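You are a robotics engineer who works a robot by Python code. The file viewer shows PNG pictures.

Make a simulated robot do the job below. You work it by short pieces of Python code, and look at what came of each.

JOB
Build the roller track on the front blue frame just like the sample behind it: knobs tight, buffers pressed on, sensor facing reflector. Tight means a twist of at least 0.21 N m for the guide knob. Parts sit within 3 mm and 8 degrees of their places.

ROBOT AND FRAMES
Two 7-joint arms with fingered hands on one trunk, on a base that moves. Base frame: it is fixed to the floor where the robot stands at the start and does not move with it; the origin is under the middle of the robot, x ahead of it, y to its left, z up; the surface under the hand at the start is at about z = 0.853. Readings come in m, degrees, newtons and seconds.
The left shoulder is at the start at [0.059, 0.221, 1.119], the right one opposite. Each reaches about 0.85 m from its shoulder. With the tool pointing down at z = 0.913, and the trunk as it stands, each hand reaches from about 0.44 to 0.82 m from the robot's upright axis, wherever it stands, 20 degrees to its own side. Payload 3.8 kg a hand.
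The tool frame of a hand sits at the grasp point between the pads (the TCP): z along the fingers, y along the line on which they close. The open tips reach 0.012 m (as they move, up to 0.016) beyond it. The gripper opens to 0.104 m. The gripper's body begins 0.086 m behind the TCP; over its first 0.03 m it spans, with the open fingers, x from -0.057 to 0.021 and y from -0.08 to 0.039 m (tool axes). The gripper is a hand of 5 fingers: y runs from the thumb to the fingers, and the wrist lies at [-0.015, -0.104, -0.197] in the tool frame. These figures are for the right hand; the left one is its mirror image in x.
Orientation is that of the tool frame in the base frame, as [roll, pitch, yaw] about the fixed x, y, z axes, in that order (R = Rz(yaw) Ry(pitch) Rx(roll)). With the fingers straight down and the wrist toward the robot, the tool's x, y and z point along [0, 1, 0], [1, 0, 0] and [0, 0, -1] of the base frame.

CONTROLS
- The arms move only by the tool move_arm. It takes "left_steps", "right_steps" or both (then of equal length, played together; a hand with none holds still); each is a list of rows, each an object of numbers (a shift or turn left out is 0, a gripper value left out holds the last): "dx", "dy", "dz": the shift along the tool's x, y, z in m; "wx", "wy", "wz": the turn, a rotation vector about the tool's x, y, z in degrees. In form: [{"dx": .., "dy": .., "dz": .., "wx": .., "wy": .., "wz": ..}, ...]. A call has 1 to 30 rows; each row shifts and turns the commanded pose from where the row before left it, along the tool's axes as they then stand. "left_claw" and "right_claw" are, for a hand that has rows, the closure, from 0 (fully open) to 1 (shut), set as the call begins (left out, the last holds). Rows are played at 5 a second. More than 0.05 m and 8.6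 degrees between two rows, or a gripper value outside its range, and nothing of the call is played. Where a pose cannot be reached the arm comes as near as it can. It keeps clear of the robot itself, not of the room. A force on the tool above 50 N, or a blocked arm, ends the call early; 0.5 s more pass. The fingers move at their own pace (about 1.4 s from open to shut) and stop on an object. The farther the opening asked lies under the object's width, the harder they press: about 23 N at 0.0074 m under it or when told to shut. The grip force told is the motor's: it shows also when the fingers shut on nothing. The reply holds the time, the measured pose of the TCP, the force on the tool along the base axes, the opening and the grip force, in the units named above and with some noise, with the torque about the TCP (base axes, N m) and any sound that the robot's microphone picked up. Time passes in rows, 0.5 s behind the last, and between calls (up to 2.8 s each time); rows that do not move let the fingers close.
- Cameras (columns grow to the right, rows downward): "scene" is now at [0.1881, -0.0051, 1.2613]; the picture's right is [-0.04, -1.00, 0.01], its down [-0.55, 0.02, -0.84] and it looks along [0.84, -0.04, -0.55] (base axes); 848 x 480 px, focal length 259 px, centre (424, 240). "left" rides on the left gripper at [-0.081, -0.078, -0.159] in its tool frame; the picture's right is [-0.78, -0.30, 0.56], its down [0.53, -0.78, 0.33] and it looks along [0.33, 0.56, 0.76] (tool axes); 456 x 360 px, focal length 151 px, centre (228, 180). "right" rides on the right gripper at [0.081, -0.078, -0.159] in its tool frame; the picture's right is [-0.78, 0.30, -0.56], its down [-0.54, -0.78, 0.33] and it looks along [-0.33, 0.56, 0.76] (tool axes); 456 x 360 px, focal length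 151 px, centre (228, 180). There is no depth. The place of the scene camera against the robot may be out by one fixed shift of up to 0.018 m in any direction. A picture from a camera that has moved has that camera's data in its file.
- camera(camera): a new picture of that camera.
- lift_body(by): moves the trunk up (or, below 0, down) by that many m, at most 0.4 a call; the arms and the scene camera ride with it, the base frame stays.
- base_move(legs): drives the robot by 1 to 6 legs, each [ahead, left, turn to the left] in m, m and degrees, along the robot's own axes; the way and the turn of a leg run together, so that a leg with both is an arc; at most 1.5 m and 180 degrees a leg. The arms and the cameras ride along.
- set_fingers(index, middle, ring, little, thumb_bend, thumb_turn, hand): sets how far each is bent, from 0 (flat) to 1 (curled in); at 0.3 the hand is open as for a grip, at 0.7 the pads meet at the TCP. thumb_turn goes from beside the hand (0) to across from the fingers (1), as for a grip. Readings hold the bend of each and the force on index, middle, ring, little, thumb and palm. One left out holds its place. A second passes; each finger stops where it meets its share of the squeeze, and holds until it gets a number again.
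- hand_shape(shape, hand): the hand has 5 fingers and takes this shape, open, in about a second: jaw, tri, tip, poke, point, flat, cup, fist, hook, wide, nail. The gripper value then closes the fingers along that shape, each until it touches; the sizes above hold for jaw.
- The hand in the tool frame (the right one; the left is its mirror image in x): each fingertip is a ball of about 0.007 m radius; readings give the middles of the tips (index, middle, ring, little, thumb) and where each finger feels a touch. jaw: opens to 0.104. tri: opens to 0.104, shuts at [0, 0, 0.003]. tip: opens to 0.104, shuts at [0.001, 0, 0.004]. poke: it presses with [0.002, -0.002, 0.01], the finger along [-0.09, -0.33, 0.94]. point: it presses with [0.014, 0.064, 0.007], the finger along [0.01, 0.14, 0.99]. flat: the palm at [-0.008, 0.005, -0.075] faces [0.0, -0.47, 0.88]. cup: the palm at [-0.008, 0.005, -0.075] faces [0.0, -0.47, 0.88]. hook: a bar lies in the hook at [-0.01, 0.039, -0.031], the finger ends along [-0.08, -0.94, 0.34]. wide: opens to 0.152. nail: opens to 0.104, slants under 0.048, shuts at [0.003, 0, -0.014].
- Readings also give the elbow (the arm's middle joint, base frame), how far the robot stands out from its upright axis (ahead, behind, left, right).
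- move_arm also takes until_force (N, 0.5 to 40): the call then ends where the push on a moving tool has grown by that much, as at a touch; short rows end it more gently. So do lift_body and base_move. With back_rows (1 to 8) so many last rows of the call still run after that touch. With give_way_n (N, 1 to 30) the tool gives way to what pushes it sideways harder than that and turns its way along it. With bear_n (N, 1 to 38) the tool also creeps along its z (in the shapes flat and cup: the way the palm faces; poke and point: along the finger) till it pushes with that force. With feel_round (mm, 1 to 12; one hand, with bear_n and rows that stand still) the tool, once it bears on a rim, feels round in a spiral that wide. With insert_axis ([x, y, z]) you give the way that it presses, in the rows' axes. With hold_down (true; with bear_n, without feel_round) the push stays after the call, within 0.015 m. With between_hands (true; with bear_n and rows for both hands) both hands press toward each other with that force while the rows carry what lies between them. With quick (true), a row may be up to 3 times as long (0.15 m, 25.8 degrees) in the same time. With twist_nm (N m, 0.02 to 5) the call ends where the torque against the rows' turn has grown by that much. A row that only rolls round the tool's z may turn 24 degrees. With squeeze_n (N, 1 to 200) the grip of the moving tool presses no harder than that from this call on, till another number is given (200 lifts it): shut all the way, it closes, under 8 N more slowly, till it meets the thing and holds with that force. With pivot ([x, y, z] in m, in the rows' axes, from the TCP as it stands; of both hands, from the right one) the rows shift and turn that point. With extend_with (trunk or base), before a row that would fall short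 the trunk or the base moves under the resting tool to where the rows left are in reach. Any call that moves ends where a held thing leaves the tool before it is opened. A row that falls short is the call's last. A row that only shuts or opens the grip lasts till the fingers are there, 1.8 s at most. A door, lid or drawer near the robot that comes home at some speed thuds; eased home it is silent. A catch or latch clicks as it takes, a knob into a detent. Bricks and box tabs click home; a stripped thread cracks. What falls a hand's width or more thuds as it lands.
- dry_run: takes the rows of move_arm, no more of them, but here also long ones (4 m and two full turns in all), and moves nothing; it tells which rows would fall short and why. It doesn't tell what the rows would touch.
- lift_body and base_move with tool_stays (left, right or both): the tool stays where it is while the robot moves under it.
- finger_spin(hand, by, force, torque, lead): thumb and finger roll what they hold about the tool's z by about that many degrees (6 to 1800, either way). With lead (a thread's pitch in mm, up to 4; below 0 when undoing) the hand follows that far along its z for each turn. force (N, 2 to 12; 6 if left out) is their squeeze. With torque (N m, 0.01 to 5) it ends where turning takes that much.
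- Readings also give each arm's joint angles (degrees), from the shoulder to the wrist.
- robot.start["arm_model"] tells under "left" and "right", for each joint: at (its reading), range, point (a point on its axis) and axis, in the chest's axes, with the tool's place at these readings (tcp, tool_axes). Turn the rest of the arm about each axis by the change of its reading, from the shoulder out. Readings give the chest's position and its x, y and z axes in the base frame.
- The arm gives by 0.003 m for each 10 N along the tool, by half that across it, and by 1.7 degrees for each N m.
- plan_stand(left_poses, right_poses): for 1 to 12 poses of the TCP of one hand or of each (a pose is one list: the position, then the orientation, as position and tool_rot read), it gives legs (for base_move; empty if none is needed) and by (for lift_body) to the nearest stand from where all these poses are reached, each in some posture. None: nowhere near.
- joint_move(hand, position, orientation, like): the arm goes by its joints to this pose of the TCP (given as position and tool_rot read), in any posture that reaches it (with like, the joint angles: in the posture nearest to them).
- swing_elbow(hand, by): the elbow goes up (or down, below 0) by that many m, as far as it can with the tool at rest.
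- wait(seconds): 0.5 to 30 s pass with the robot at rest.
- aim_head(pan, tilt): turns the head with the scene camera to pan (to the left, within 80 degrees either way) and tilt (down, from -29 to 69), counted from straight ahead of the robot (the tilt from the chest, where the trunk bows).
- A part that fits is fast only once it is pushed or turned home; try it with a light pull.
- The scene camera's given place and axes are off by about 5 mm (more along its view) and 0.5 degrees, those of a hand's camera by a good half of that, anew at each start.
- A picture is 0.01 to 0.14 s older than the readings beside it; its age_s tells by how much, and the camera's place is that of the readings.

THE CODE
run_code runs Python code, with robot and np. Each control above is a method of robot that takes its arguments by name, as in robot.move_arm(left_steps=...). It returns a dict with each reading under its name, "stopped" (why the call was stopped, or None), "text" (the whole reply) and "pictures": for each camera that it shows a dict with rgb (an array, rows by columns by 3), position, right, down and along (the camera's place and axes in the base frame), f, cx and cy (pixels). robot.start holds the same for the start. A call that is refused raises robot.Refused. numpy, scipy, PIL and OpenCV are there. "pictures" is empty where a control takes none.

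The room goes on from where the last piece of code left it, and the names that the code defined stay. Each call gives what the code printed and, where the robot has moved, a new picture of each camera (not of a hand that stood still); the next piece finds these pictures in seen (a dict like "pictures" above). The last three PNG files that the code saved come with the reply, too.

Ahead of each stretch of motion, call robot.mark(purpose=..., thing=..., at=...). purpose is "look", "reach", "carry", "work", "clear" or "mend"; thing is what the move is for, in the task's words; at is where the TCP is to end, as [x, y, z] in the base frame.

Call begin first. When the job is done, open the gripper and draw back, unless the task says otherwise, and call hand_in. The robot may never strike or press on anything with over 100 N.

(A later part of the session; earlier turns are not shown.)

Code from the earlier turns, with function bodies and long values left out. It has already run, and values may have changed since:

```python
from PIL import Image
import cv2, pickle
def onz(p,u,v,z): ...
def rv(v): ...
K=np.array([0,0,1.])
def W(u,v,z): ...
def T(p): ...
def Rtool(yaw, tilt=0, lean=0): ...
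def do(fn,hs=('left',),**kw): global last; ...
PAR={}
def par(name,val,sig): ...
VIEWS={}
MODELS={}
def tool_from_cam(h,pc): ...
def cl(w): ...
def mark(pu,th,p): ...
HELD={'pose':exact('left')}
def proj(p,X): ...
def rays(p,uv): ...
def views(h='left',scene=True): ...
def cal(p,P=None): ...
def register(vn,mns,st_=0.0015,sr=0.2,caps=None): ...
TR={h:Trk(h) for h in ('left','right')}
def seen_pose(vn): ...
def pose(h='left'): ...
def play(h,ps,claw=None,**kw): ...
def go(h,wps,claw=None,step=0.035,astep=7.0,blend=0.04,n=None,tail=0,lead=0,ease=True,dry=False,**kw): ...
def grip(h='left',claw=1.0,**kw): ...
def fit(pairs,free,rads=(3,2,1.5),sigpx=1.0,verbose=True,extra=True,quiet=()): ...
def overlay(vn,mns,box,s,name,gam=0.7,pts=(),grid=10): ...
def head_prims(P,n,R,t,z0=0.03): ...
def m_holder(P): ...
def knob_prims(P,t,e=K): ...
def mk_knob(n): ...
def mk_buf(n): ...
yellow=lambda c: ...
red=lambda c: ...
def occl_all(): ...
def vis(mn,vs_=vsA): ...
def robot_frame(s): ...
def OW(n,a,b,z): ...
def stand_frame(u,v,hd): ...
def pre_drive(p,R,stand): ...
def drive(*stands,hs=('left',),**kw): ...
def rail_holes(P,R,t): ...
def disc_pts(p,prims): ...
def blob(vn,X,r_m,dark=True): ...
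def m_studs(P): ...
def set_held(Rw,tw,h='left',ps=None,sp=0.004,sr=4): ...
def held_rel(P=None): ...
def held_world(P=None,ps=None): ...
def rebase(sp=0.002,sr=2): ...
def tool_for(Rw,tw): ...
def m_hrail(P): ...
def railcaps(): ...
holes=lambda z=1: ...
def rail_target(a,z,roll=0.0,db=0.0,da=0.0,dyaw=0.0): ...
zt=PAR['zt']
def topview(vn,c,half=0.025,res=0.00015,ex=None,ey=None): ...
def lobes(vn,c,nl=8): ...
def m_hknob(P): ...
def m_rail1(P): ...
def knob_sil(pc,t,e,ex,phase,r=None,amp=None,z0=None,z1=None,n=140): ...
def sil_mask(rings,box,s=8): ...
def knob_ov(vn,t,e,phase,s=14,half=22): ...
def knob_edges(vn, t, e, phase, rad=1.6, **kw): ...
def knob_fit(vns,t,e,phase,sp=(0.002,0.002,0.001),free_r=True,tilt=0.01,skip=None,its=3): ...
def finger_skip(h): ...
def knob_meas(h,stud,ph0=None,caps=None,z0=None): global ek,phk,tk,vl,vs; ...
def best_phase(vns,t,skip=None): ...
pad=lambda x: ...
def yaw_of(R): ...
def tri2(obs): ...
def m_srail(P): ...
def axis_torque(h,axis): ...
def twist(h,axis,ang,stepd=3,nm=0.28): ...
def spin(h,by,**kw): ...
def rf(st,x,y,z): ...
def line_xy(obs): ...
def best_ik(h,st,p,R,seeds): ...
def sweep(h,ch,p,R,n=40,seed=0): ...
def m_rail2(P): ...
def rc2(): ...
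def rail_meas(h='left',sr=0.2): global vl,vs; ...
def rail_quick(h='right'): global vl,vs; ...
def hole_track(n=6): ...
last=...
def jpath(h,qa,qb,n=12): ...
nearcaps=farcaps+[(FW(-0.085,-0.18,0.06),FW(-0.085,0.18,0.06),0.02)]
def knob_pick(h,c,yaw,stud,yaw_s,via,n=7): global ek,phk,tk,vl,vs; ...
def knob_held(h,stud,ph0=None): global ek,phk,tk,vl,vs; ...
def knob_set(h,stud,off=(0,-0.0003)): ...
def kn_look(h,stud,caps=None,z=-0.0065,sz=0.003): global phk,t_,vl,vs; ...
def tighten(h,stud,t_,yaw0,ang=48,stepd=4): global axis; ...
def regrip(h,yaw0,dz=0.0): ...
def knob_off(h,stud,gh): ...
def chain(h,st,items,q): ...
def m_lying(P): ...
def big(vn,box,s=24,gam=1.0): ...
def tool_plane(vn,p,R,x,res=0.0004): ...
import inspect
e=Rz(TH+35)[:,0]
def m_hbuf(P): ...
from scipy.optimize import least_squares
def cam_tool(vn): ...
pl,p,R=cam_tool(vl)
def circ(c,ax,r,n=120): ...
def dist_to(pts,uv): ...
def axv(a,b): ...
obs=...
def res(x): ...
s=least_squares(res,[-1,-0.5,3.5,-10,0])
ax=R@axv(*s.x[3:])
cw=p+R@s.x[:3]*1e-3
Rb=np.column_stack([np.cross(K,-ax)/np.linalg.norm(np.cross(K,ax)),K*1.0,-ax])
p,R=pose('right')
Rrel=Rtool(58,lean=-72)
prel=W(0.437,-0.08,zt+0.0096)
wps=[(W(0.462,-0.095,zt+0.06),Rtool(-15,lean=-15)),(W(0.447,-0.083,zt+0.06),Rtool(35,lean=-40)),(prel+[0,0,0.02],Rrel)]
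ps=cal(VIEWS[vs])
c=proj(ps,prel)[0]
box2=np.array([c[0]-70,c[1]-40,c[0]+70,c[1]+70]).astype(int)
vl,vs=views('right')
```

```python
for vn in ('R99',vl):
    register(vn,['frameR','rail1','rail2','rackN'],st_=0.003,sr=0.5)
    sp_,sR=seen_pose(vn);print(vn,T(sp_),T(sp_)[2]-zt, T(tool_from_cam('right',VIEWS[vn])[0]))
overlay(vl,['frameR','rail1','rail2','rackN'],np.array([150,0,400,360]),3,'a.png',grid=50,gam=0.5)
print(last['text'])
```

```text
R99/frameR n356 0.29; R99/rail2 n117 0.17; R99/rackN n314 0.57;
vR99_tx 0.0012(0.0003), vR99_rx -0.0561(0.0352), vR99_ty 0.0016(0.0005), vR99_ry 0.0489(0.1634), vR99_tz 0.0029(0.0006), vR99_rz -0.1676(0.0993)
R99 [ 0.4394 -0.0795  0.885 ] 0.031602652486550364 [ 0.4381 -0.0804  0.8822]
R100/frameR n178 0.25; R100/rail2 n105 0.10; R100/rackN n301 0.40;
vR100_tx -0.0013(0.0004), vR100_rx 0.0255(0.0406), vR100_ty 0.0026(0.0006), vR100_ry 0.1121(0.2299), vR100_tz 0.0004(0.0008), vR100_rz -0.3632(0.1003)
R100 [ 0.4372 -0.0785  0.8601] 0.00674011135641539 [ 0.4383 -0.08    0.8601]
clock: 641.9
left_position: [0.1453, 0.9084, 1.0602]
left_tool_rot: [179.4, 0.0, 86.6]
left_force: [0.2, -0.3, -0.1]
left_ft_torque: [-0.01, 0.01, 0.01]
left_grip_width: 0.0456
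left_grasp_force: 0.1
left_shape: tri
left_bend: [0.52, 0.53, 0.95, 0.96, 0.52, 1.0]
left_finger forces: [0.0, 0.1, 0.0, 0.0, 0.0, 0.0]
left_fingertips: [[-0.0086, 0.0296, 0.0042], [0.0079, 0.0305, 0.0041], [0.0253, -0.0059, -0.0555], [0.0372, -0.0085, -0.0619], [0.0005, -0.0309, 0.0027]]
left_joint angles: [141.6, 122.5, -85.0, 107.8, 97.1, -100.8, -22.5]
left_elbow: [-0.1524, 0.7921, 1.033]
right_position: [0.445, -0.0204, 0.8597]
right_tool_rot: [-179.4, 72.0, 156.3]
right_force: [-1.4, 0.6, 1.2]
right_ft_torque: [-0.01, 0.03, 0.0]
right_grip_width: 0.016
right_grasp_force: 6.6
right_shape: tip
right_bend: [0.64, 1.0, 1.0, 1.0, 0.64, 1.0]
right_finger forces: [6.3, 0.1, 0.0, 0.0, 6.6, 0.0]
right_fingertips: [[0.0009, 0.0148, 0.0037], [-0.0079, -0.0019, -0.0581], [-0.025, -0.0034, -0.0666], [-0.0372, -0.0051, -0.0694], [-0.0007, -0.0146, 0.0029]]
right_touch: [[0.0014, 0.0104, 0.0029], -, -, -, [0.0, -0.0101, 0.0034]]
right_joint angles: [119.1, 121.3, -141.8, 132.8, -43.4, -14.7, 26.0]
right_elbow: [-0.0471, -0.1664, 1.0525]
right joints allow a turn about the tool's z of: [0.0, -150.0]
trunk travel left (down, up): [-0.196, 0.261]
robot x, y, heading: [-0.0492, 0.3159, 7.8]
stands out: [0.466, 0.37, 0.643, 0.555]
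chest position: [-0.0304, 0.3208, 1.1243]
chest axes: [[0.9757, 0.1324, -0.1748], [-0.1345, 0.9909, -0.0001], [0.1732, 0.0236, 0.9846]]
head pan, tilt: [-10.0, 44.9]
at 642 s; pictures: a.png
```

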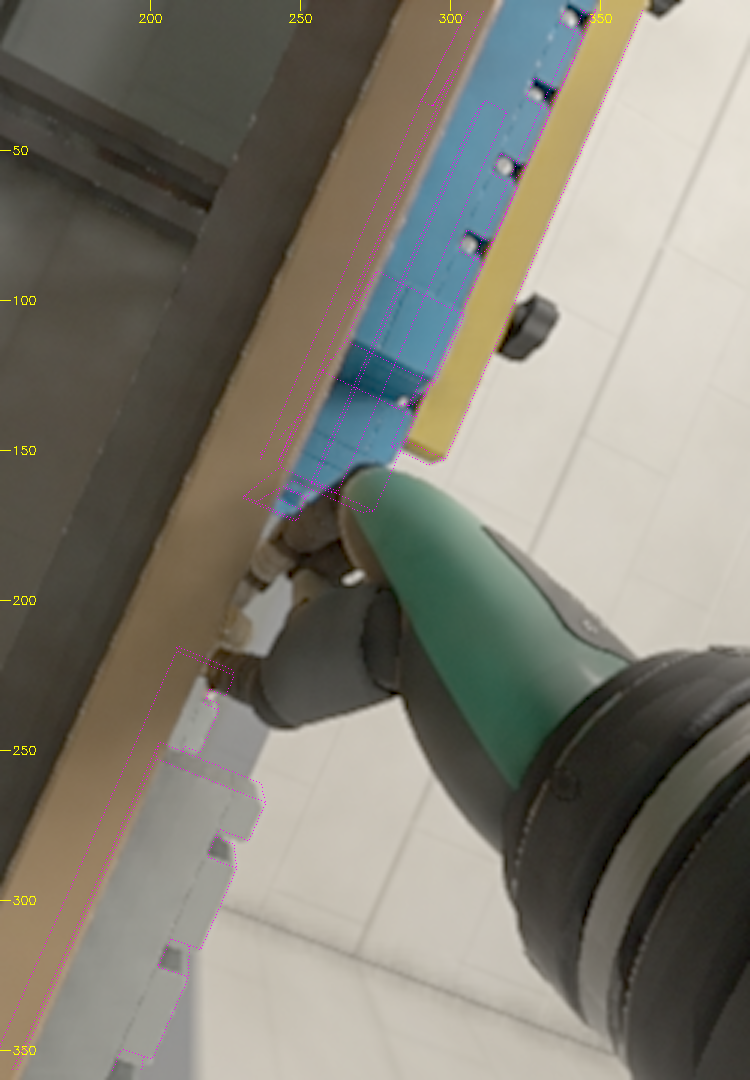

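```python
do('wait',hs=('right',),seconds=0.6)
if last['right_force'][2]<0.6:
    p,R=pose('right')
    r=go('right',[(p-[0,0,0.004],R)],step=0.001,until_force=1.5,ease=False,tail=2)
print(last['right_fingertips'],last['right_grip_width'],last['right_finger forces'],last.get('right_touch'), T(np.array(last['right_position']))[2]-zt)
vl,vs=views('right')
HELD['pose']=tool_from_cam('right',VIEWS[vl])
overlay(vl,[],np.array([195,180,257,242]),14,'a.png',grid=5,gam=0.5)
```

```text
t 642.5 stopped: None
right uvz [ 0.4381 -0.0799  0.8596] rpy [-179.2, 71.9, 156.4] F [1.0, -0.4, 1.0] Tq [-0.02, 0.01, -0.03] w 0.0161 g 7.4 ff [6.4, 0.1, 0.1, 0.0, 6.4, 0.1]
   q [119.0, 121.3, -141.8, 132.8, -43.4, -14.7, 26.0] elbow [-0.069 -0.159  1.052]
   extra {'left_mean force': [0.25, 0.19, -0.04], 'right_mean force': [-0.14, 0.11, 0.55], 'right_touch': [[0.0008, 0.01, 0.0036], None, None, None, [0.0001, -0.01, 0.004]]}
[[0.0009, 0.0148, 0.0037], [-0.0079, -0.0019, -0.0581], [-0.025, -0.0034, -0.0666], [-0.0372, -0.0051, -0.0694], [-0.0007, -0.0146, 0.0029]] 0.0161 [6.4, 0.1, 0.1, 0.0, 6.4, 0.1] [[0.0008, 0.01, 0.0036], None, None, None, [0.0001, -0.01, 0.004]] 0.006225470370569419
at 643 s; pictures: scene, a.png
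```

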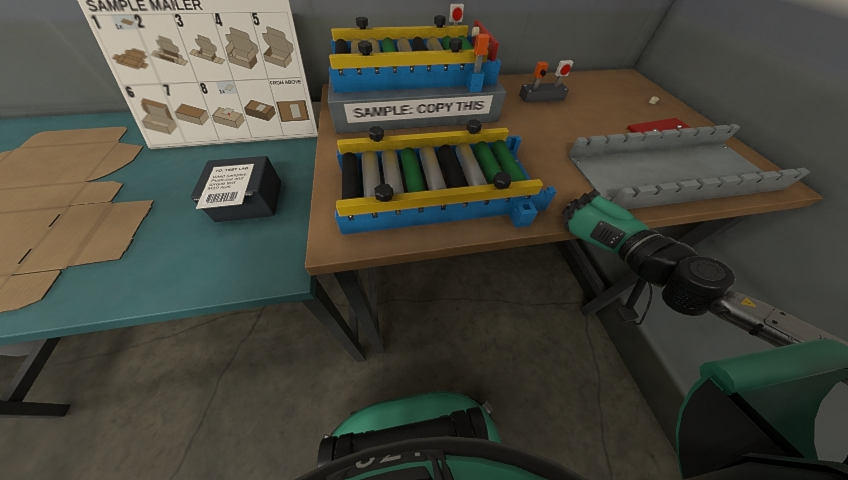

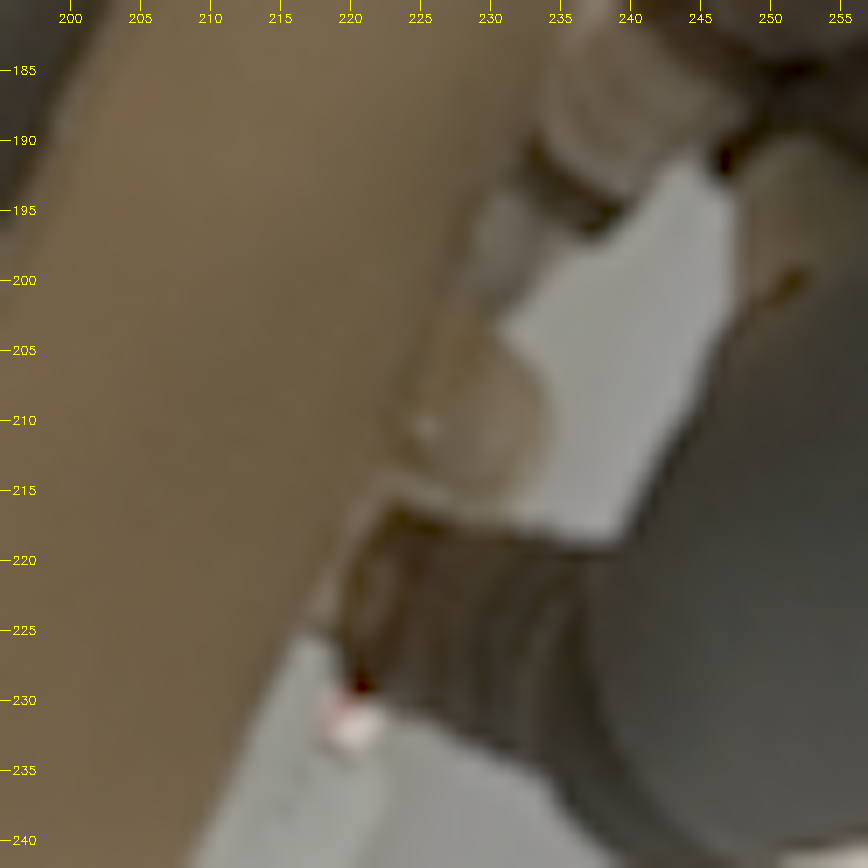

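```python
p,R=pose('right')
mark('mend','buffer that fell on its side',W(0.44,-0.08,zt+0.05))
grip('right',cl(0.036))
play('right',[pose('right')]*1)
vl,vs=views('right')
overlay(vl,[],np.array([195,180,257,242]),14,'a.png',grid=5,gam=0.5)
Rg=Rtool(20)
go('right',[(p+[0,0,0.028],R),(W(0.439,-0.08,zt+0.05),Rtool(40,lean=-38)),(W(0.44,-0.08,zt+0.048),Rg)],blend=0.015,astep=8)
vl,vs=views('right')
pl=cal(VIEWS[vl]); c=proj(pl,W(0.44,-0.08,zt+0.006))[0];print(c)
box=np.array([c[0]-35,c[1]-30,c[0]+35,c[1]+30]).astype(int)
overlay(vl,[],box,13,'b.png')
ps=cal(VIEWS[vs]); c=proj(ps,W(0.44,-0.08,zt+0.006))[0];box2=np.array([c[0]-35,c[1]-30,c[0]+35,c[1]+30]).astype(int)
overlay(vs,[],box2,13,'c.png')
```

```text
t 644.2 stopped: None
right uvz [ 0.4383 -0.0801  0.8595] rpy [-179.2, 71.9, 156.4] F [0.9, 0.2, -0.3] Tq [0.03, 0.0, 0.0] w 0.0348 g 0.1 ff [0.0, 0.0, 0.0, 0.1, 0.1, 0.0]
   q [119.0, 121.3, -141.8, 132.7, -43.3, -14.7, 26.0] elbow [-0.069 -0.159  1.052]
   extra {'left_mean force': [-0.05, -0.1, -0.15], 'right_mean force': [-0.14, 0.1, 0.19], "right joints allow a turn about the tool's z of": [0.0, -150.0]}
   trk [ 0.4374 -0.08    0.8592] innov [ 1.1 -0.2  0.5] [-0.14  0.2  -0.06]
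   tips [[-0.001, 0.024, 0.004], [-0.009, -0.0041, -0.048], [-0.0241, -0.0072, -0.0566], [-0.0368, -0.0084, -0.0631], [-0.0003, -0.0258, 0.0031]]
t 644.6 stopped: None
right uvz [ 0.4383 -0.0801  0.8594] rpy [-179.2, 71.9, 156.4] F [0.4, -0.4, -0.2] Tq [0.02, -0.02, -0.01] w 0.0348 g 0.0 ff [0.0, 0.1, 0.0, 0.0, 0.0, 0.0]
   q [119.0, 121.3, -141.8, 132.7, -43.3, -14.7, 26.0] elbow [-0.069 -0.159  1.052]
   extra {'left_mean force': [0.01, -0.02, 0.08], 'right_mean force': [-0.3, -0.26, -0.02], "right joints allow a turn about the tool's z of": [0.0, -150.0]}
   trk [ 0.4375 -0.08    0.8593] innov [ 0.9 -0.1  0.4] [-0.13  0.18 -0.06]
t 647.5 stopped: None
right uvz [ 0.4386 -0.0808  0.9009] rpy [179.9, 0.0, 117.8] F [0.0, 0.7, -0.9] Tq [0.0, 0.0, 0.0] w 0.0348 g 0.0 ff [0.0, 0.0, 0.0, 0.1, 0.1, 0.1]
   q [75.8, 102.2, -71.9, 117.4, 95.5, -45.6, -6.1] elbow [ 0.027 -0.193  1.139]
   extra {"right joints allow a turn about the tool's z of": [160.0, -170.0]}
   trk [ 0.4399 -0.0802  0.9013] innov [-0.5 -1.1 -0.6] [ 0.03 -0.09  0.1 ]
[210.2518 213.5293]
at 648 s; pictures: scene, right, a.png, b.png, c.png
```

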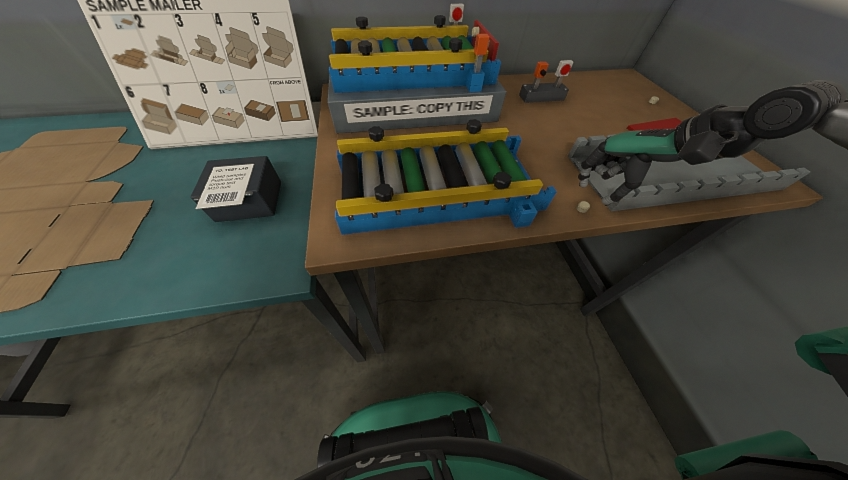

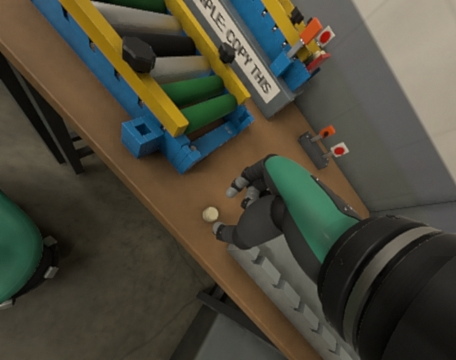

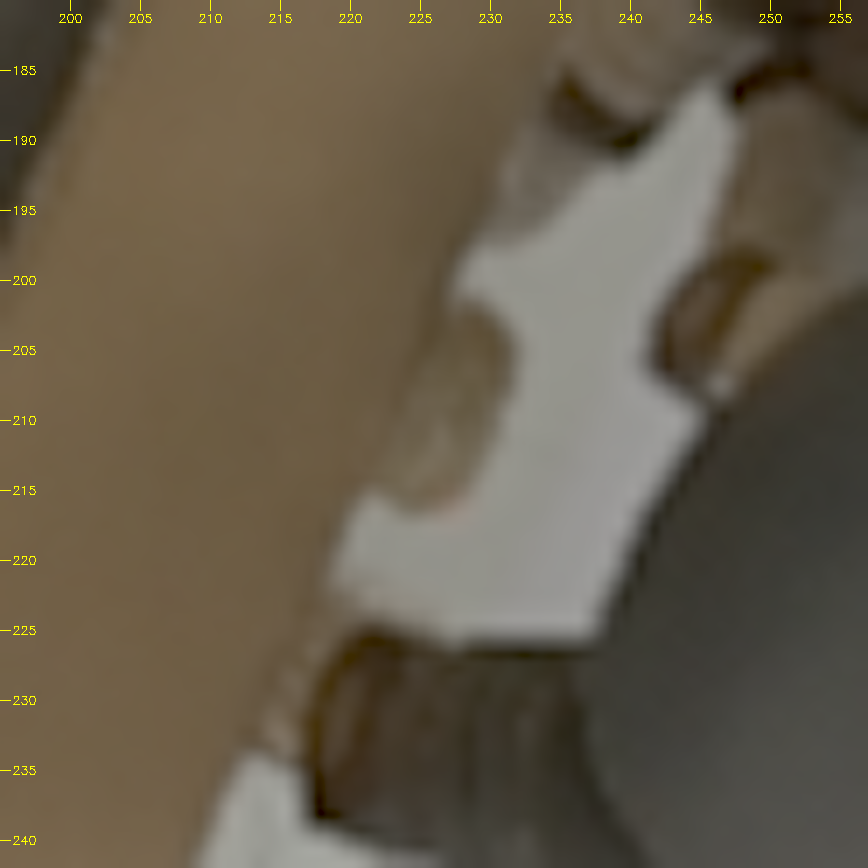

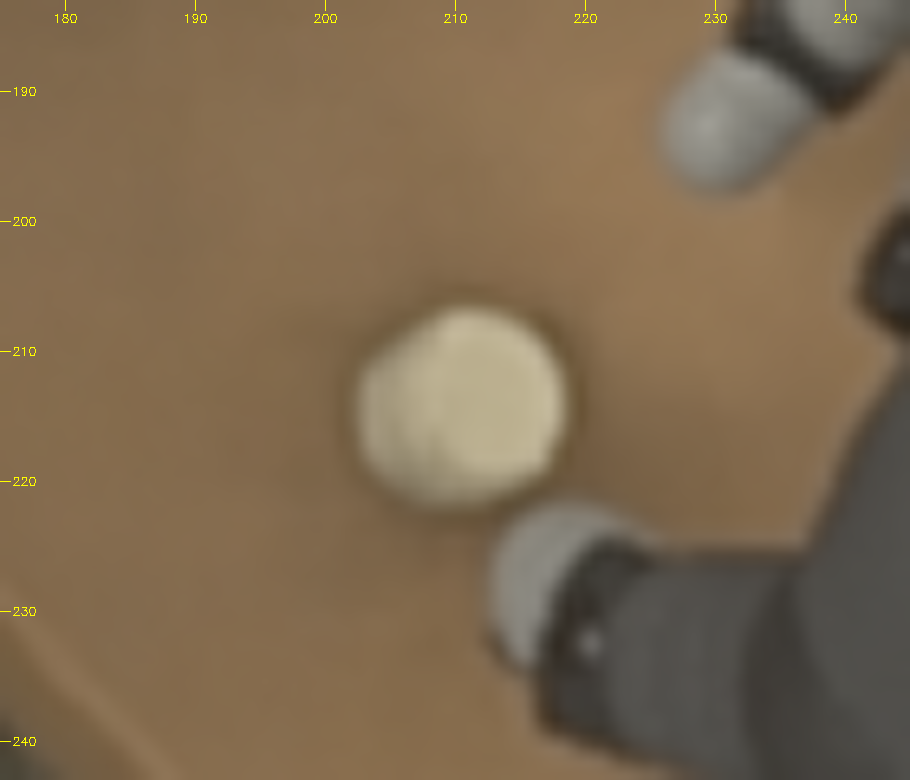

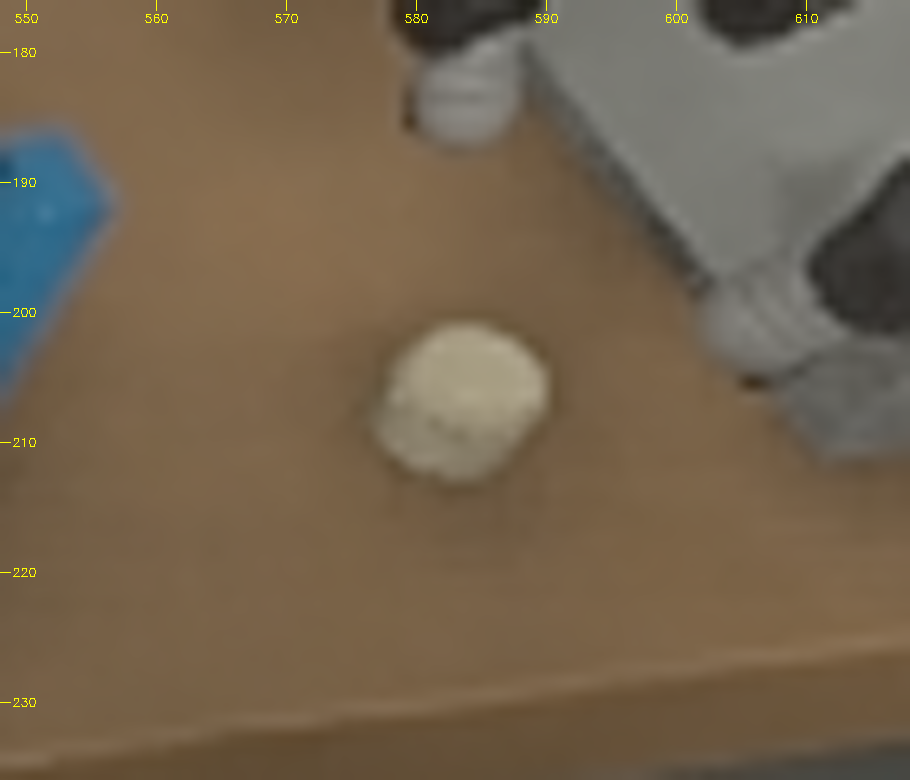

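```python
print(MODELS['b1'][0](PAR),[k for k in PAR if k.startswith('b1')])
register(vl,['frameR'],caps=nearcaps,st_=0.002,sr=0.3)
pl=cal(VIEWS[vl]);g=T(onz(pl,np.array([[210.4,214.0]]),zt+0.0063)[0]);print(g)
ks=[k for k in PAR if k.startswith('b1')]
par(ks[0],g[0],0.003);par(ks[1],g[1],0.003)
fit([(vl,'b1'),(vs,'b1')],ks[:2],rads=(2,1.5,1.5))
overlay(vl,['b1'],np.array([195,199,225,229]),26,'a.png',grid=5)
print(T(seen_pose(vl)[0]),T(pose('right')[0]))
```

```text
[('cyl', array([ 0.4666, -0.0366,  0.8534]), array([ 0.4666, -0.0366,  0.866 ]), np.float64(0.009427748065888895))] ['b1_u', 'b1_v']
R103/frameR n390 0.15;
vR103_tx -0.0006(0.0006), vR103_rx -0.0584(0.1806), vR103_ty 0.0021(0.0009), vR103_ry 0.0127(0.1641), vR103_tz 0.0009(0.0007), vR103_rz 0.1002(0.0986)
Traceback (most recent call last):
  File "code174", line 4, in <module>
    pl=cal(VIEWS[vl]);g=T(onz(pl,np.array([[210.4,214.0]]),zt+0.0063)[0]);print(g)
                          ~~~^^^^^^^^^^^^^^^^^^^^^^^^^^^^^^^^^^^^^^^^
TypeError: onz() missing 1 required positional argument: 'z'
at 648 s; pictures: none, as the robot has not moved
```

```python
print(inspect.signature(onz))
g=T(onz(pl,210.4,214.0,zt+0.0063));print(g)
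par('b1_u',g[0],0.003);par('b1_v',g[1],0.003)
fit([(vl,'b1'),(vs,'b1')],['b1_u','b1_v'],rads=(2,1.5,1.5))
overlay(vl,['b1'],np.array([195,199,225,229]),26,'a.png',grid=5)
print(T(seen_pose(vl)[0]),T(pose('right')[0]))
```

```text
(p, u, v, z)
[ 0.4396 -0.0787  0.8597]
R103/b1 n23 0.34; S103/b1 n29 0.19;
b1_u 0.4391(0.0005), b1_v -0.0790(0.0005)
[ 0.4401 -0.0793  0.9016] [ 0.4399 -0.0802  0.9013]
at 648 s; pictures: a.png
```

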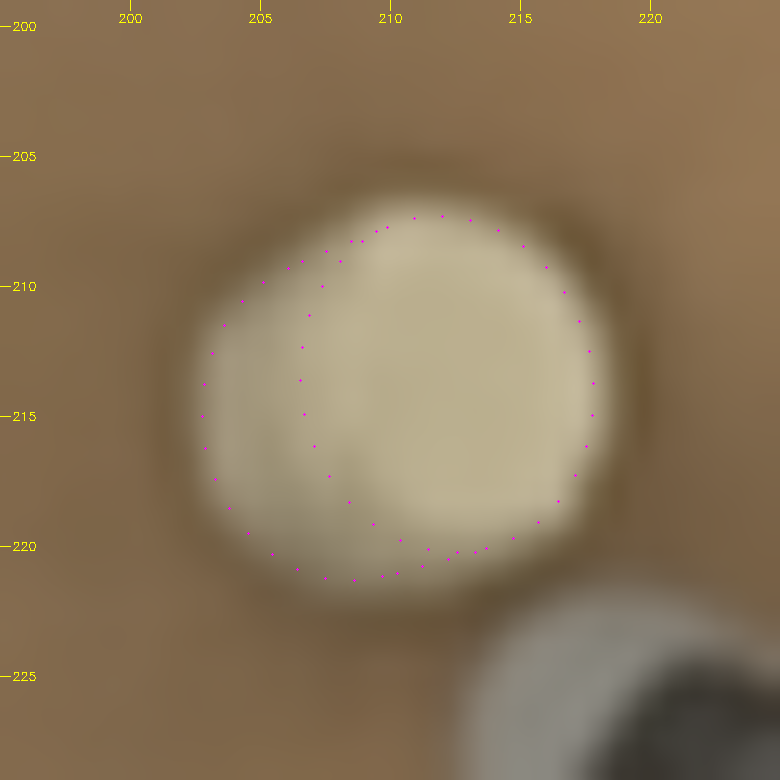

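```python
Rg=Rtool(20,tilt=2.5)
off=seen_pose(vl)[0]-pose('right')[0]
bp=W(PAR['b1_u'],PAR['b1_v'],zt)
tg=bp+[0,0,0.0102]-Rg[:,1]*0.001-off*[1,1,0]*0.7
mark('reach','buffer',tg)
do('hand_shape',hs=('right',),shape='tri',hand='right');TR['right'].reset()
go('right',[(tg+[0,0,0.018],Rg)],claw=cl(0.032),step=0.005,squeeze_n=11)
print(last['right_fingertips'],last['right_grip_width'])
r=go('right',[(tg-[0,0,0.004],Rg)],step=0.004,until_force=2.5,ease=False,tail=1)
print(last['right_fingertips'],last['right_grip_width'],T(np.array(last['right_position']))[2]-zt)
vl,vs=views('right')
register(vl,['frameR'],caps=nearcaps,st_=0.002,sr=0.3)
sp_,sR=seen_pose(vl);print(T(sp_),T(tg))
tips=np.array(last['right_fingertips']);tw=[sp_+sR@t for t in tips[[0,1,4]]];print([(T(t)-[0,0,zt]).round(4) for t in tw], sR.T@(bp-sp_))
box=np.array([195,182,255,238])
overlay(vl,['b1'],box,15,'a.png',pts=tw)
```

```text
t 648.4 stopped: None
right uvz [ 0.4386 -0.0806  0.9008] rpy [179.9, 0.2, 118.1] F [-0.3, -0.5, 0.1] Tq [-0.03, 0.02, -0.02] w 0.0936 g 0.0 ff [0.1, 0.0, 0.0, 0.0, 0.1, 0.1]
   q [75.8, 102.3, -71.9, 117.5, 95.3, -45.6, -6.0] elbow [ 0.026 -0.189  1.14 ]
t 650.2 stopped: None
right uvz [ 0.4391 -0.0786  0.8825] rpy [177.6, 0.0, 117.3] F [0.5, 0.5, -0.1] Tq [-0.01, 0.02, 0.0] w 0.0317 g 0.1 ff [0.0, 0.0, 0.1, 0.1, 0.1, 0.0]
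   q [74.6, 103.9, -74.3, 118.9, 94.6, -39.6, -5.9] elbow [ 0.019 -0.191  1.138]
   extra {"right joints allow a turn about the tool's z of": [160.0, -170.0]}
   trk [ 0.4385 -0.0796  0.8817] innov [0.9 0.9 0.4] [-0.03  0.09 -0.4 ]
[[0.0094, 0.0221, 0.0035], [-0.0087, 0.0228, 0.0029], [-0.0251, -0.0074, -0.0547], [-0.0366, -0.0074, -0.062], [0.0005, -0.0235, 0.0031]] 0.0317
t 652.1 stopped: stopped in row 7 (right hand): the force on the tool changed by as much as was asked; the commanded pose now lies on the row's line, as far along as the tool got
right uvz [ 0.439  -0.0789  0.8636] rpy [177.8, -0.1, 117.3] F [0.0, 0.4, 1.1] Tq [0.0, 0.0, 0.0] w 0.0305 g 0.1 ff [0.1, 0.1, 0.0, 0.0, 0.5, 0.1]
   q [72.9, 103.2, -75.8, 118.4, 93.1, -36.8, -5.7] elbow [ 0.025 -0.19   1.136]
   extra {'right_touch': [None, None, None, None, [0.0032, -0.0263, 0.0124]], "right joints allow a turn about the tool's z of": [160.0, -170.0], 'stopped in row 7 (right hand)': "the force on the tool changed by as much as was asked; the commanded pose now lies on the row's line, as far along as the tool got"}
   trk [ 0.4385 -0.0797  0.8635] innov [ 0.8  0.4 -0.2] [-0.01  0.31 -0.36]
[[0.0094, 0.0221, 0.0035], [-0.009, 0.0222, 0.0037], [-0.0251, -0.0074, -0.0547], [-0.0366, -0.0074, -0.062], [0.0005, -0.0235, 0.0031]] 0.0305 0.010225470370569423
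R104/frameR n470 0.17;
vR104_tx -0.0002(0.0004), vR104_rx -0.0235(0.1363), vR104_ty 0.0023(0.0006), vR104_ry 0.1187(0.1319), vR104_tz 0.0011(0.0005), vR104_rz -0.0212(0.0897)
[ 0.4385 -0.0778  0.8642] [ 0.438  -0.08    0.8635]
[array([ 0.4563, -0.0615,  0.0081]), array([ 0.4626, -0.0788,  0.0079]), array([ 0.4163, -0.0852,  0.0068])] [-0.0013 -0.0003  0.0108]
at 652 s; pictures: scene, right, a.png
```

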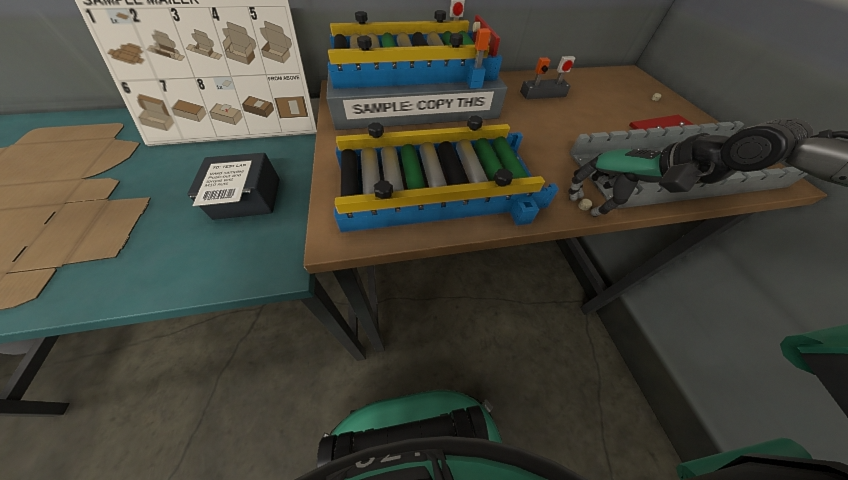

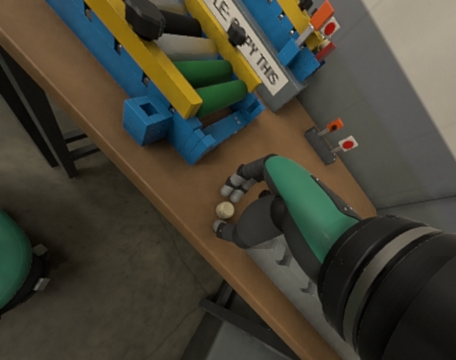

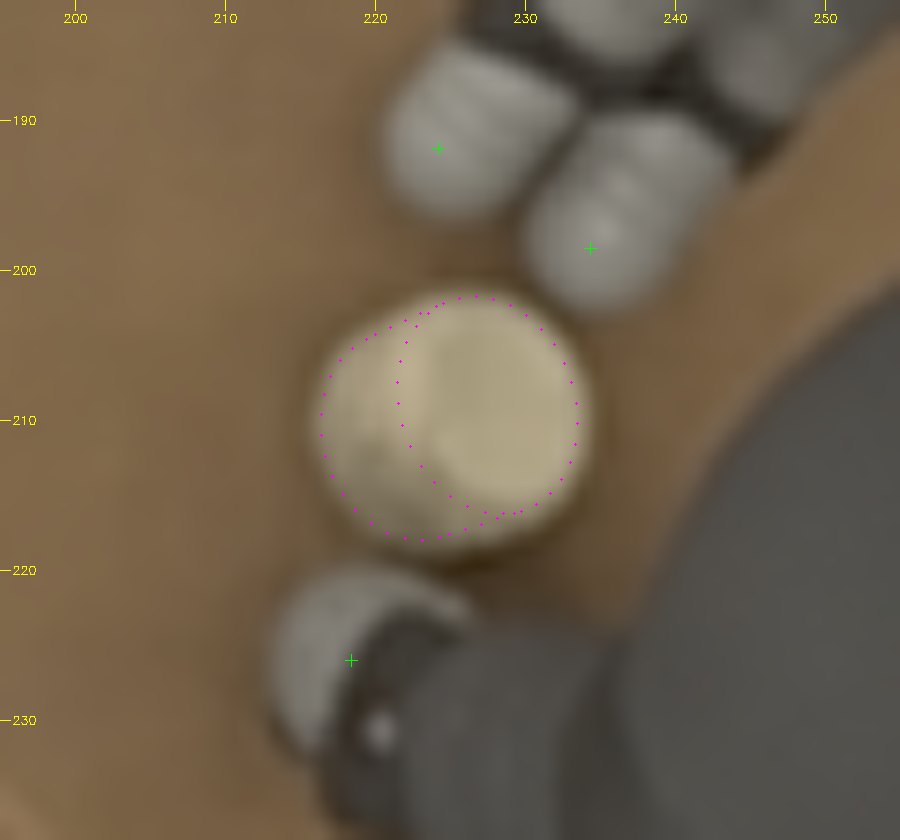

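```python
grip('right',1.0,squeeze_n=10)
play('right',[pose('right')]*2)
print(last['right_fingertips'],last['right_grip_width'],last['right_finger forces'])
vl0,_=views('right')
a0=overlay(vl0,[],box,10,None)
p,R=pose('right')
mark('carry','buffer',p+[0,0,0.02])
go('right',[(p+[0,0,0.02],R)],step=0.008,tail=2)
print(last['right_fingertips'],last['right_grip_width'],last['right_finger forces'])
vl,vs=views('right')
a1=overlay(vl,[],box,10,None)
Image.fromarray(np.hstack([a0,a1])).save('a.png')
```

```text
t 653.6 stopped: None
right uvz [ 0.4388 -0.0791  0.8632] rpy [177.6, -0.1, 117.2] F [0.5, -0.2, 0.6] Tq [0.01, -0.04, -0.02] w 0.0131 g 7.3 ff [2.8, 3.7, 0.0, 0.0, 6.6, 0.1]
   q [72.9, 103.2, -75.9, 118.4, 93.1, -36.6, -5.8] elbow [ 0.025 -0.19   1.136]
   extra {'left_mean force': [0.24, -0.01, -0.12], 'right_mean force': [-0.17, 0.15, 0.39], 'right_touch': [[0.0057, 0.0074, 0.0035], [-0.0077, 0.0095, 0.0037], None, None, [-0.0006, -0.0088, 0.0035]], "right joints allow a turn about the tool's z of": [160.0, -170.0]}
   trk [ 0.4385 -0.0797  0.8633] innov [ 0.2  0.  -0.4] [ 0.07  0.04 -0.34]
   tips [[0.0089, 0.0116, 0.0045], [-0.0094, 0.0139, 0.0037], [-0.0247, -0.0075, -0.0602], [-0.0355, -0.008, -0.0646], [0.0, -0.0149, 0.0027]]
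t 654.4 stopped: None
right uvz [ 0.4388 -0.0791  0.8634] rpy [177.6, -0.1, 117.2] F [-0.5, -0.7, 0.9] Tq [-0.01, -0.01, 0.01] w 0.0119 g 8.5 ff [3.4, 4.2, 0.0, 0.1, 8.0, 0.0]
   q [72.9, 103.2, -75.9, 118.4, 93.1, -36.6, -5.8] elbow [ 0.025 -0.19   1.136]
   extra {'left_mean force': [0.12, 0.13, 0.17], 'right_mean force': [-0.1, 0.01, 0.25], 'right_touch': [[0.0061, 0.0081, 0.0038], [-0.007, 0.0108, 0.0043], None, None, [0.0004, -0.0084, 0.0031]], "right joints allow a turn about the tool's z of": [160.0, -170.0]}
   trk [ 0.4386 -0.0797  0.8633] innov [ 0.2  0.  -0.1] [ 0.07  0.03 -0.26]
[[0.0095, 0.0106, 0.0044], [-0.0094, 0.0139, 0.0037], [-0.0244, -0.0059, -0.0645], [-0.0356, -0.0058, -0.07], [0.0, -0.0149, 0.0027]] 0.0119 [3.4, 4.2, 0.0, 0.1, 8.0, 0.0]
t 655.9 stopped: None
right uvz [ 0.4382 -0.0794  0.8822] rpy [177.6, -0.1, 117.2] F [0.6, 0.2, 0.0] Tq [0.04, -0.01, -0.02] w 0.0118 g 8.5 ff [3.5, 4.2, 0.0, 0.0, 7.6, 0.0]
   q [74.0, 104.2, -73.7, 119.0, 94.9, -39.5, -6.0] elbow [ 0.017 -0.188  1.14 ]
   extra {'left_mean force': [0.1, 0.06, -0.33], 'right_mean force': [0.16, -0.23, -0.16], 'right_touch': [[0.0056, 0.0075, 0.0038], [-0.0073, 0.0102, 0.0042], None, None, [0.0, -0.0087, 0.0027]], "right joints allow a turn about the tool's z of": [160.0, -170.0]}
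   trk [ 0.4385 -0.0797  0.8829] innov [-0.5 -0.  -1.5] [ 0.07  0.03 -0.22]
[[0.0095, 0.0106, 0.0044], [-0.0094, 0.0139, 0.0037], [-0.0246, -0.0038, -0.0664], [-0.0368, -0.0059, -0.07], [0.0, -0.0149, 0.0027]] 0.0118 [3.5, 4.2, 0.0, 0.0, 7.6, 0.0]
at 656 s; pictures: scene, right, a.png
```

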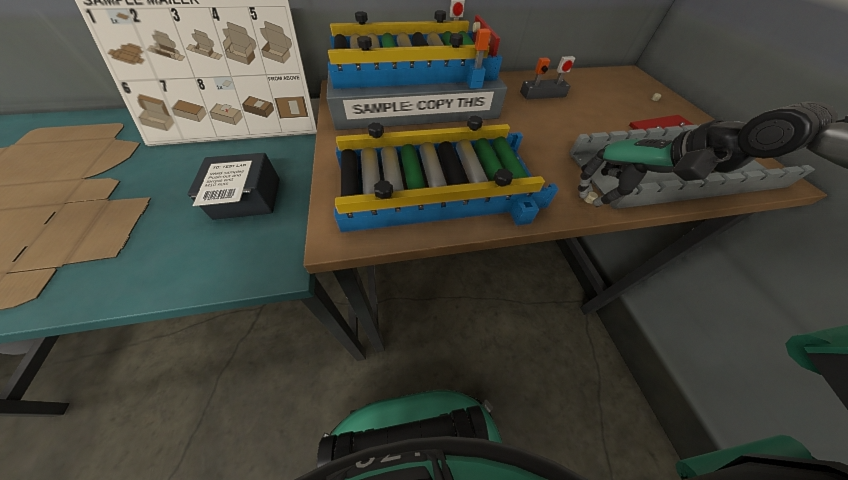

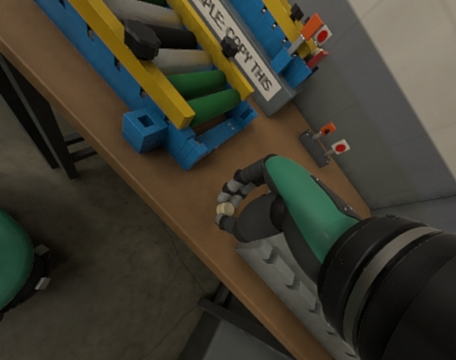

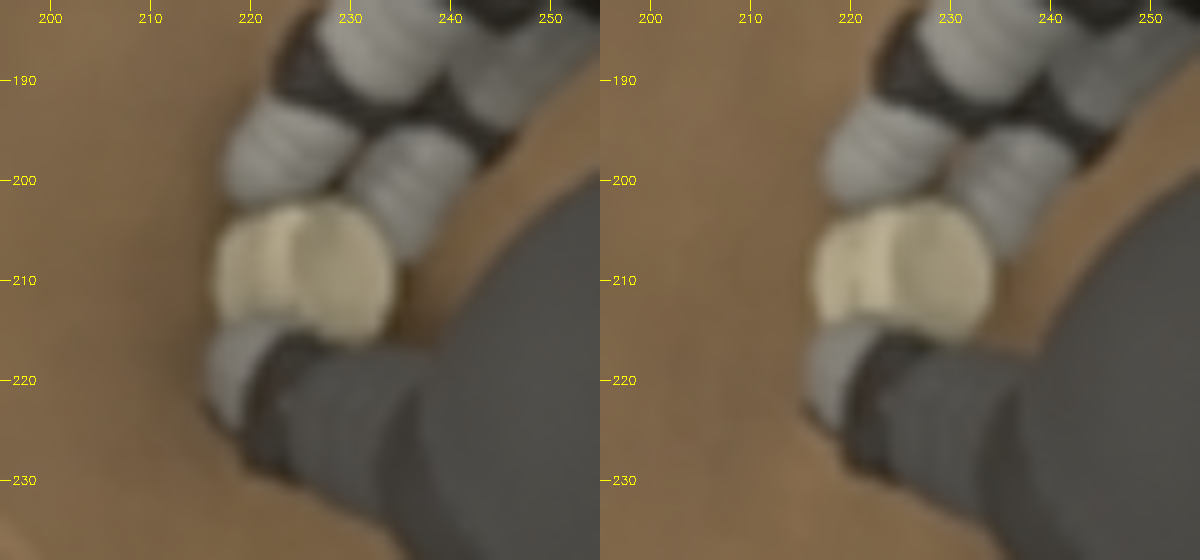

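```python
par('c_r',0.0098,0.001);par('c_h',0.0115,0.002);par('c_r2',0.0084,0.001);par('c_h2',0.0135,0.002)
def buf_prims(P,t,ax): return [('cyl',t,t+ax*P['c_h'],P['c_r']),('cyl',t+ax*P['c_h'],t+ax*P['c_h2'],P['c_r2'])]
def ell(mask):
    ys,xs=np.nonzero(mask);return xs.mean(),ys.mean()
# revolve-profile renderer for photometric fit
def render_buf(pl,box,t,ax,sh,ss=4):
    r1,h1,r2,h2=sh
    xs=box[0]+(np.arange((box[2]-box[0])*ss)+.5)/ss;ys=box[1]+(np.arange((box[3]-box[1])*ss)+.5)/ss
    X,Y=np.meshgrid(xs,ys);D=rays(pl,np.stack([X.ravel(),Y.ravel()],1));o=np.array(pl['position'])-t
    oz=o@ax;dz=D@ax;op=o-oz*ax;dp=D-np.outer(dz,ax)
    best=np.full(len(D),9.);lab=np.zeros(len(D),int);N=np.zeros((len(D),3))
    s=(h2-oz)/dz;ok=np.linalg.norm(op+dp*s[:,None],axis=1)<r2;best[ok]=s[ok];lab[ok]=1
    for l,(za,ra,zb,rb) in ((2,(h1,r1,h2,r2)),(3,(0,r1,h1,r1))):
        k=(rb-ra)/(zb-za);c0=ra+k*(oz-za);c1=k*dz
        A=(dp*dp).sum(1)-c1**2;B=2*(dp@op-c0*c1);C=op@op-c0**2;dd=B*B-4*A*C
        s=(-B-np.sqrt(np.maximum(dd,0)))/(2*A);z=oz+dz*s;ok=(dd>0)&(z>=za)&(z<=zb)&(s<best)&(s>0)
        best[ok]=s[ok];lab[ok]=l;n=op+dp[ok]*s[ok,None];N[ok]=n/np.linalg.norm(n,axis=1)[:,None]
    return lab.reshape(X.shape),N.reshape(X.shape+(3,))
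def photo_res(vn,box,t,ax,sh,wmask=None,sig=0.75,ret=False,ss=6):
    pl=cal(VIEWS[vn]);q=VIEWS[vn];img=(q['f32'] if 'f32' in q else q['rgb'].astype(np.float32))[box[1]:box[3],box[0]:box[2]]
    lab,N=render_buf(pl,box,t,ax,sh,ss);H,Wd=img.shape[:2];yy,xx=np.mgrid[0:H*ss,0:Wd*ss];xx=xx/(Wd*ss)-.5;yy=yy/(H*ss)-.5
    a=np.cross(ax,pl['along']);a/=np.linalg.norm(a);b=np.cross(ax,a);na=N@a;nb=N@b
    fs=[(lab==0)*f for f in (1.,xx,yy,xx*xx,xx*yy,yy*yy)]+[(lab==1)*1.]+[(lab==l)*f for l in (2,3) for f in (1.,na,nb)]
    cols=[]
    for f in fs:
        g=cv2.GaussianBlur(f.astype(np.float32),(0,0),sig*ss,borderType=cv2.BORDER_REPLICATE);cols.append(cv2.resize(g,(Wd,H),interpolation=cv2.INTER_AREA).ravel())
    A=np.array(cols).T.astype(float);y=img.reshape(-1,3).astype(float);w=np.ones(len(y)) if wmask is None else wmask.ravel()*1.
    co=np.linalg.solve((A*w[:,None]).T@A+1e-3*np.eye(A.shape[1]),(A*w[:,None]).T@y);m=A@co
    if ret: return img,m.reshape(img.shape)
    return ((y-m)*w[:,None]).ravel()
def tipmask(vn,box,tw,rad=0.0095):
    pl=cal(VIEWS[vn]);X,Y=np.meshgrid(np.arange(box[0],box[2])+.5,np.arange(box[1],box[3])+.5);m=np.ones(X.shape,bool)
    for t in tw:
        c=proj(pl,t)[0];r=rad*pl['f']/((t-pl['position'])@pl['along']);m&=np.hypot(X-c[0],Y-c[1])>r
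    return m
bx4=np.array([213,198,238,222])
pl=cal(VIEWS['R104']);c=proj(pl,bp+[0,0,0.006])[0]
X,Y=np.meshgrid(np.arange(bx4[0],bx4[2])+.5,np.arange(bx4[1],bx4[3])+.5)
wm=tipmask('R104',bx4,tw,0.0085)&(np.hypot(X-c[0],Y-c[1])<11.5)
bx3=np.array([199,203,222,225]);X3,Y3=np.meshgrid(np.arange(bx3[0],bx3[2])+.5,np.arange(bx3[1],bx3[3])+.5);wm3=(np.hypot(X3-210.3,Y3-214.2)<10.3)&(np.hypot(X3-218.5,Y3-228)>7.5)
def rr(x):
    sh=x[4:8]*1e-3
    return np.concatenate([photo_res('R104',bx4,bp+np.r_[x[:2],0]*1e-3,K,sh,wm),photo_res('R103',bx3,bp+np.r_[x[2:4],0]*1e-3,K,sh,wm3)])
def lsq(f,x0,h,it=8,prior=None):
    x=np.array(x0,float);h=np.array(h,float)*np.ones(len(x))
    for i in range(it):
        r=f(x);J=np.array([(f(x+np.eye(len(x))[k]*h[k])-f(x-np.eye(len(x))[k]*h[k]))/(2*h[k]) for k in range(len(x))]).T
        s2=max((r*r).sum()/max((r!=0).sum(),1),1e-6)*6;Hh=J.T@J/s2;g=J.T@r/s2
        if prior is not None: Hh=Hh+np.diag(1/np.array(prior[1])**2);g=g+(x-prior[0])/np.array(prior[1])**2
        x=x-np.linalg.solve(Hh,g)*0.8
    return x,np.sqrt(np.diag(np.linalg.inv(Hh))),np.sqrt(s2/6)
x,sd,rms=lsq(rr,[0,0,0,0,9.8,10.5,8.4,13.3],0.25);print(x.round(2),sd.round(2),rms)
SH=x[4:8]*1e-3;bp_ref=bp+np.r_[x[:2],0]*1e-3
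i0,m0=photo_res('R104',bx4,bp_ref,K,SH,wm,ret=True)
Image.fromarray(np.clip(np.hstack([i0,m0,128+3*(i0-m0)*wm[...,None]]),0,255).astype(np.uint8)).resize((75*18,24*18),Image.NEAREST).save('a.png')
```

```text
[ 0.49 -0.77  0.69 -0.47 10.76 10.01  8.96 13.93] [0.13 0.07 0.1  0.07 0.09 0.25 0.09 0.22] 4.52511243161743
at 656 s; pictures: a.png
```

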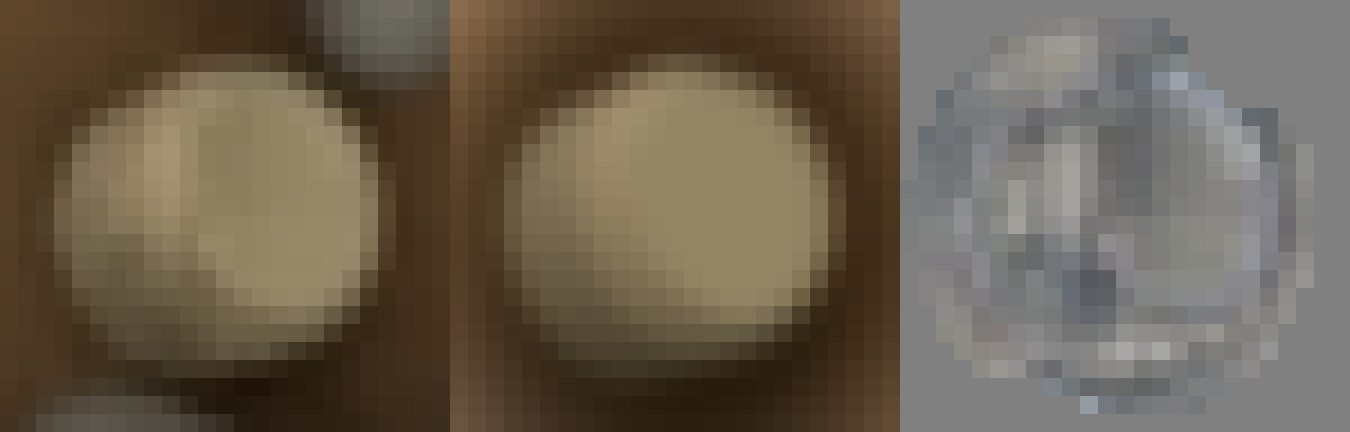

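```python
def buf_in_hand(vn,x0,tips,prior_sd=(2,2,0.7,4,4),name='a.png'):
    pl=cal(VIEWS[vn]);p,R=seen_pose(vn) if 'v%s_tx'%vn in PAR else tool_from_cam('right',VIEWS[vn])
    bx_=np.array([213,198,238,222]);X,Y=np.meshgrid(np.arange(bx_[0],bx_[2])+.5,np.arange(bx_[1],bx_[3])+.5)
    tw=[p+R@t for t in np.array(tips)[[0,1,4]]]
    c=proj(pl,p+R@(np.array(x0[:3])*1e-3-[0,0,0.006]))[0]
    th=[tw[2],p+R@(np.array(tips[4])+[0,-0.004,-0.008]),p+R@(np.array(tips[4])+[0,-0.008,-0.016])]
    wm=tipmask(vn,bx_,th,0.0095)&(np.hypot(X-c[0],Y-c[1])<11)
    inside=cv2.dilate((render_buf(pl,bx_,p+R@np.array(x0[:3])*1e-3,R@rv([x0[3],x0[4],0])@[0,0,-1],SH,1)[0]>0).astype(np.uint8),np.ones((1,1),np.uint8))>0
    er=cv2.erode(inside.astype(np.uint8),np.ones((3,3),np.uint8))>0
    wm&=tipmask(vn,bx_,tw[:2],0.0085)|er
    f=lambda x:photo_res(vn,bx_,p+R@x[:3]*1e-3,R@rv([x[3],x[4],0])@[0,0,-1],SH,wm)
    x,sd,rms=lsq(f,x0,[.25,.25,.25,1.5,1.5],prior=(np.array(x0,float),prior_sd));print(vn,x.round(2),sd.round(2),round(rms,2))
    i0,m0=photo_res(vn,bx_,p+R@x[:3]*1e-3,R@rv([x[3],x[4],0])@[0,0,-1],SH,wm,ret=True)
    Image.fromarray(np.clip(np.hstack([i0,m0,128+3*(i0-m0)*wm[...,None]]),0,255).astype(np.uint8)).resize((75*18,24*18),Image.NEAREST).save(name)
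    return x
p4,R4=seen_pose('R104');t0=R4.T@(bp_ref-p4)*1e3;a0_=R4.T@K;print(t0,a0_)
x0=[0.0,0.5,t0[2],np.degrees(a0_[1]),-np.degrees(a0_[0])];print(x0,rv([x0[3],x0[4],0])@[0,0,-1])
tips=last['right_fingertips']
xa=buf_in_hand(vl0,x0,tips,name='b.png');xb=buf_in_hand(vl,x0,tips)
```

```text
[-2.2344 -0.1699 10.7765] [ 0.0006  0.0385 -0.9993]
[0.0, 0.5, np.float64(10.776500136192395), np.float64(2.2074738058415218), np.float64(-0.032145715185240134)] [ 0.0006  0.0385 -0.9993]
R105 [-2.01 -0.79 10.91  7.19  5.15] [0.4  0.43 0.59 1.78 1.34] 6.25
R106 [-1.48  0.63 10.79  1.54  6.23] [0.36 0.49 0.62 1.9  1.11] 6.22
at 656 s; pictures: b.png, a.png
```

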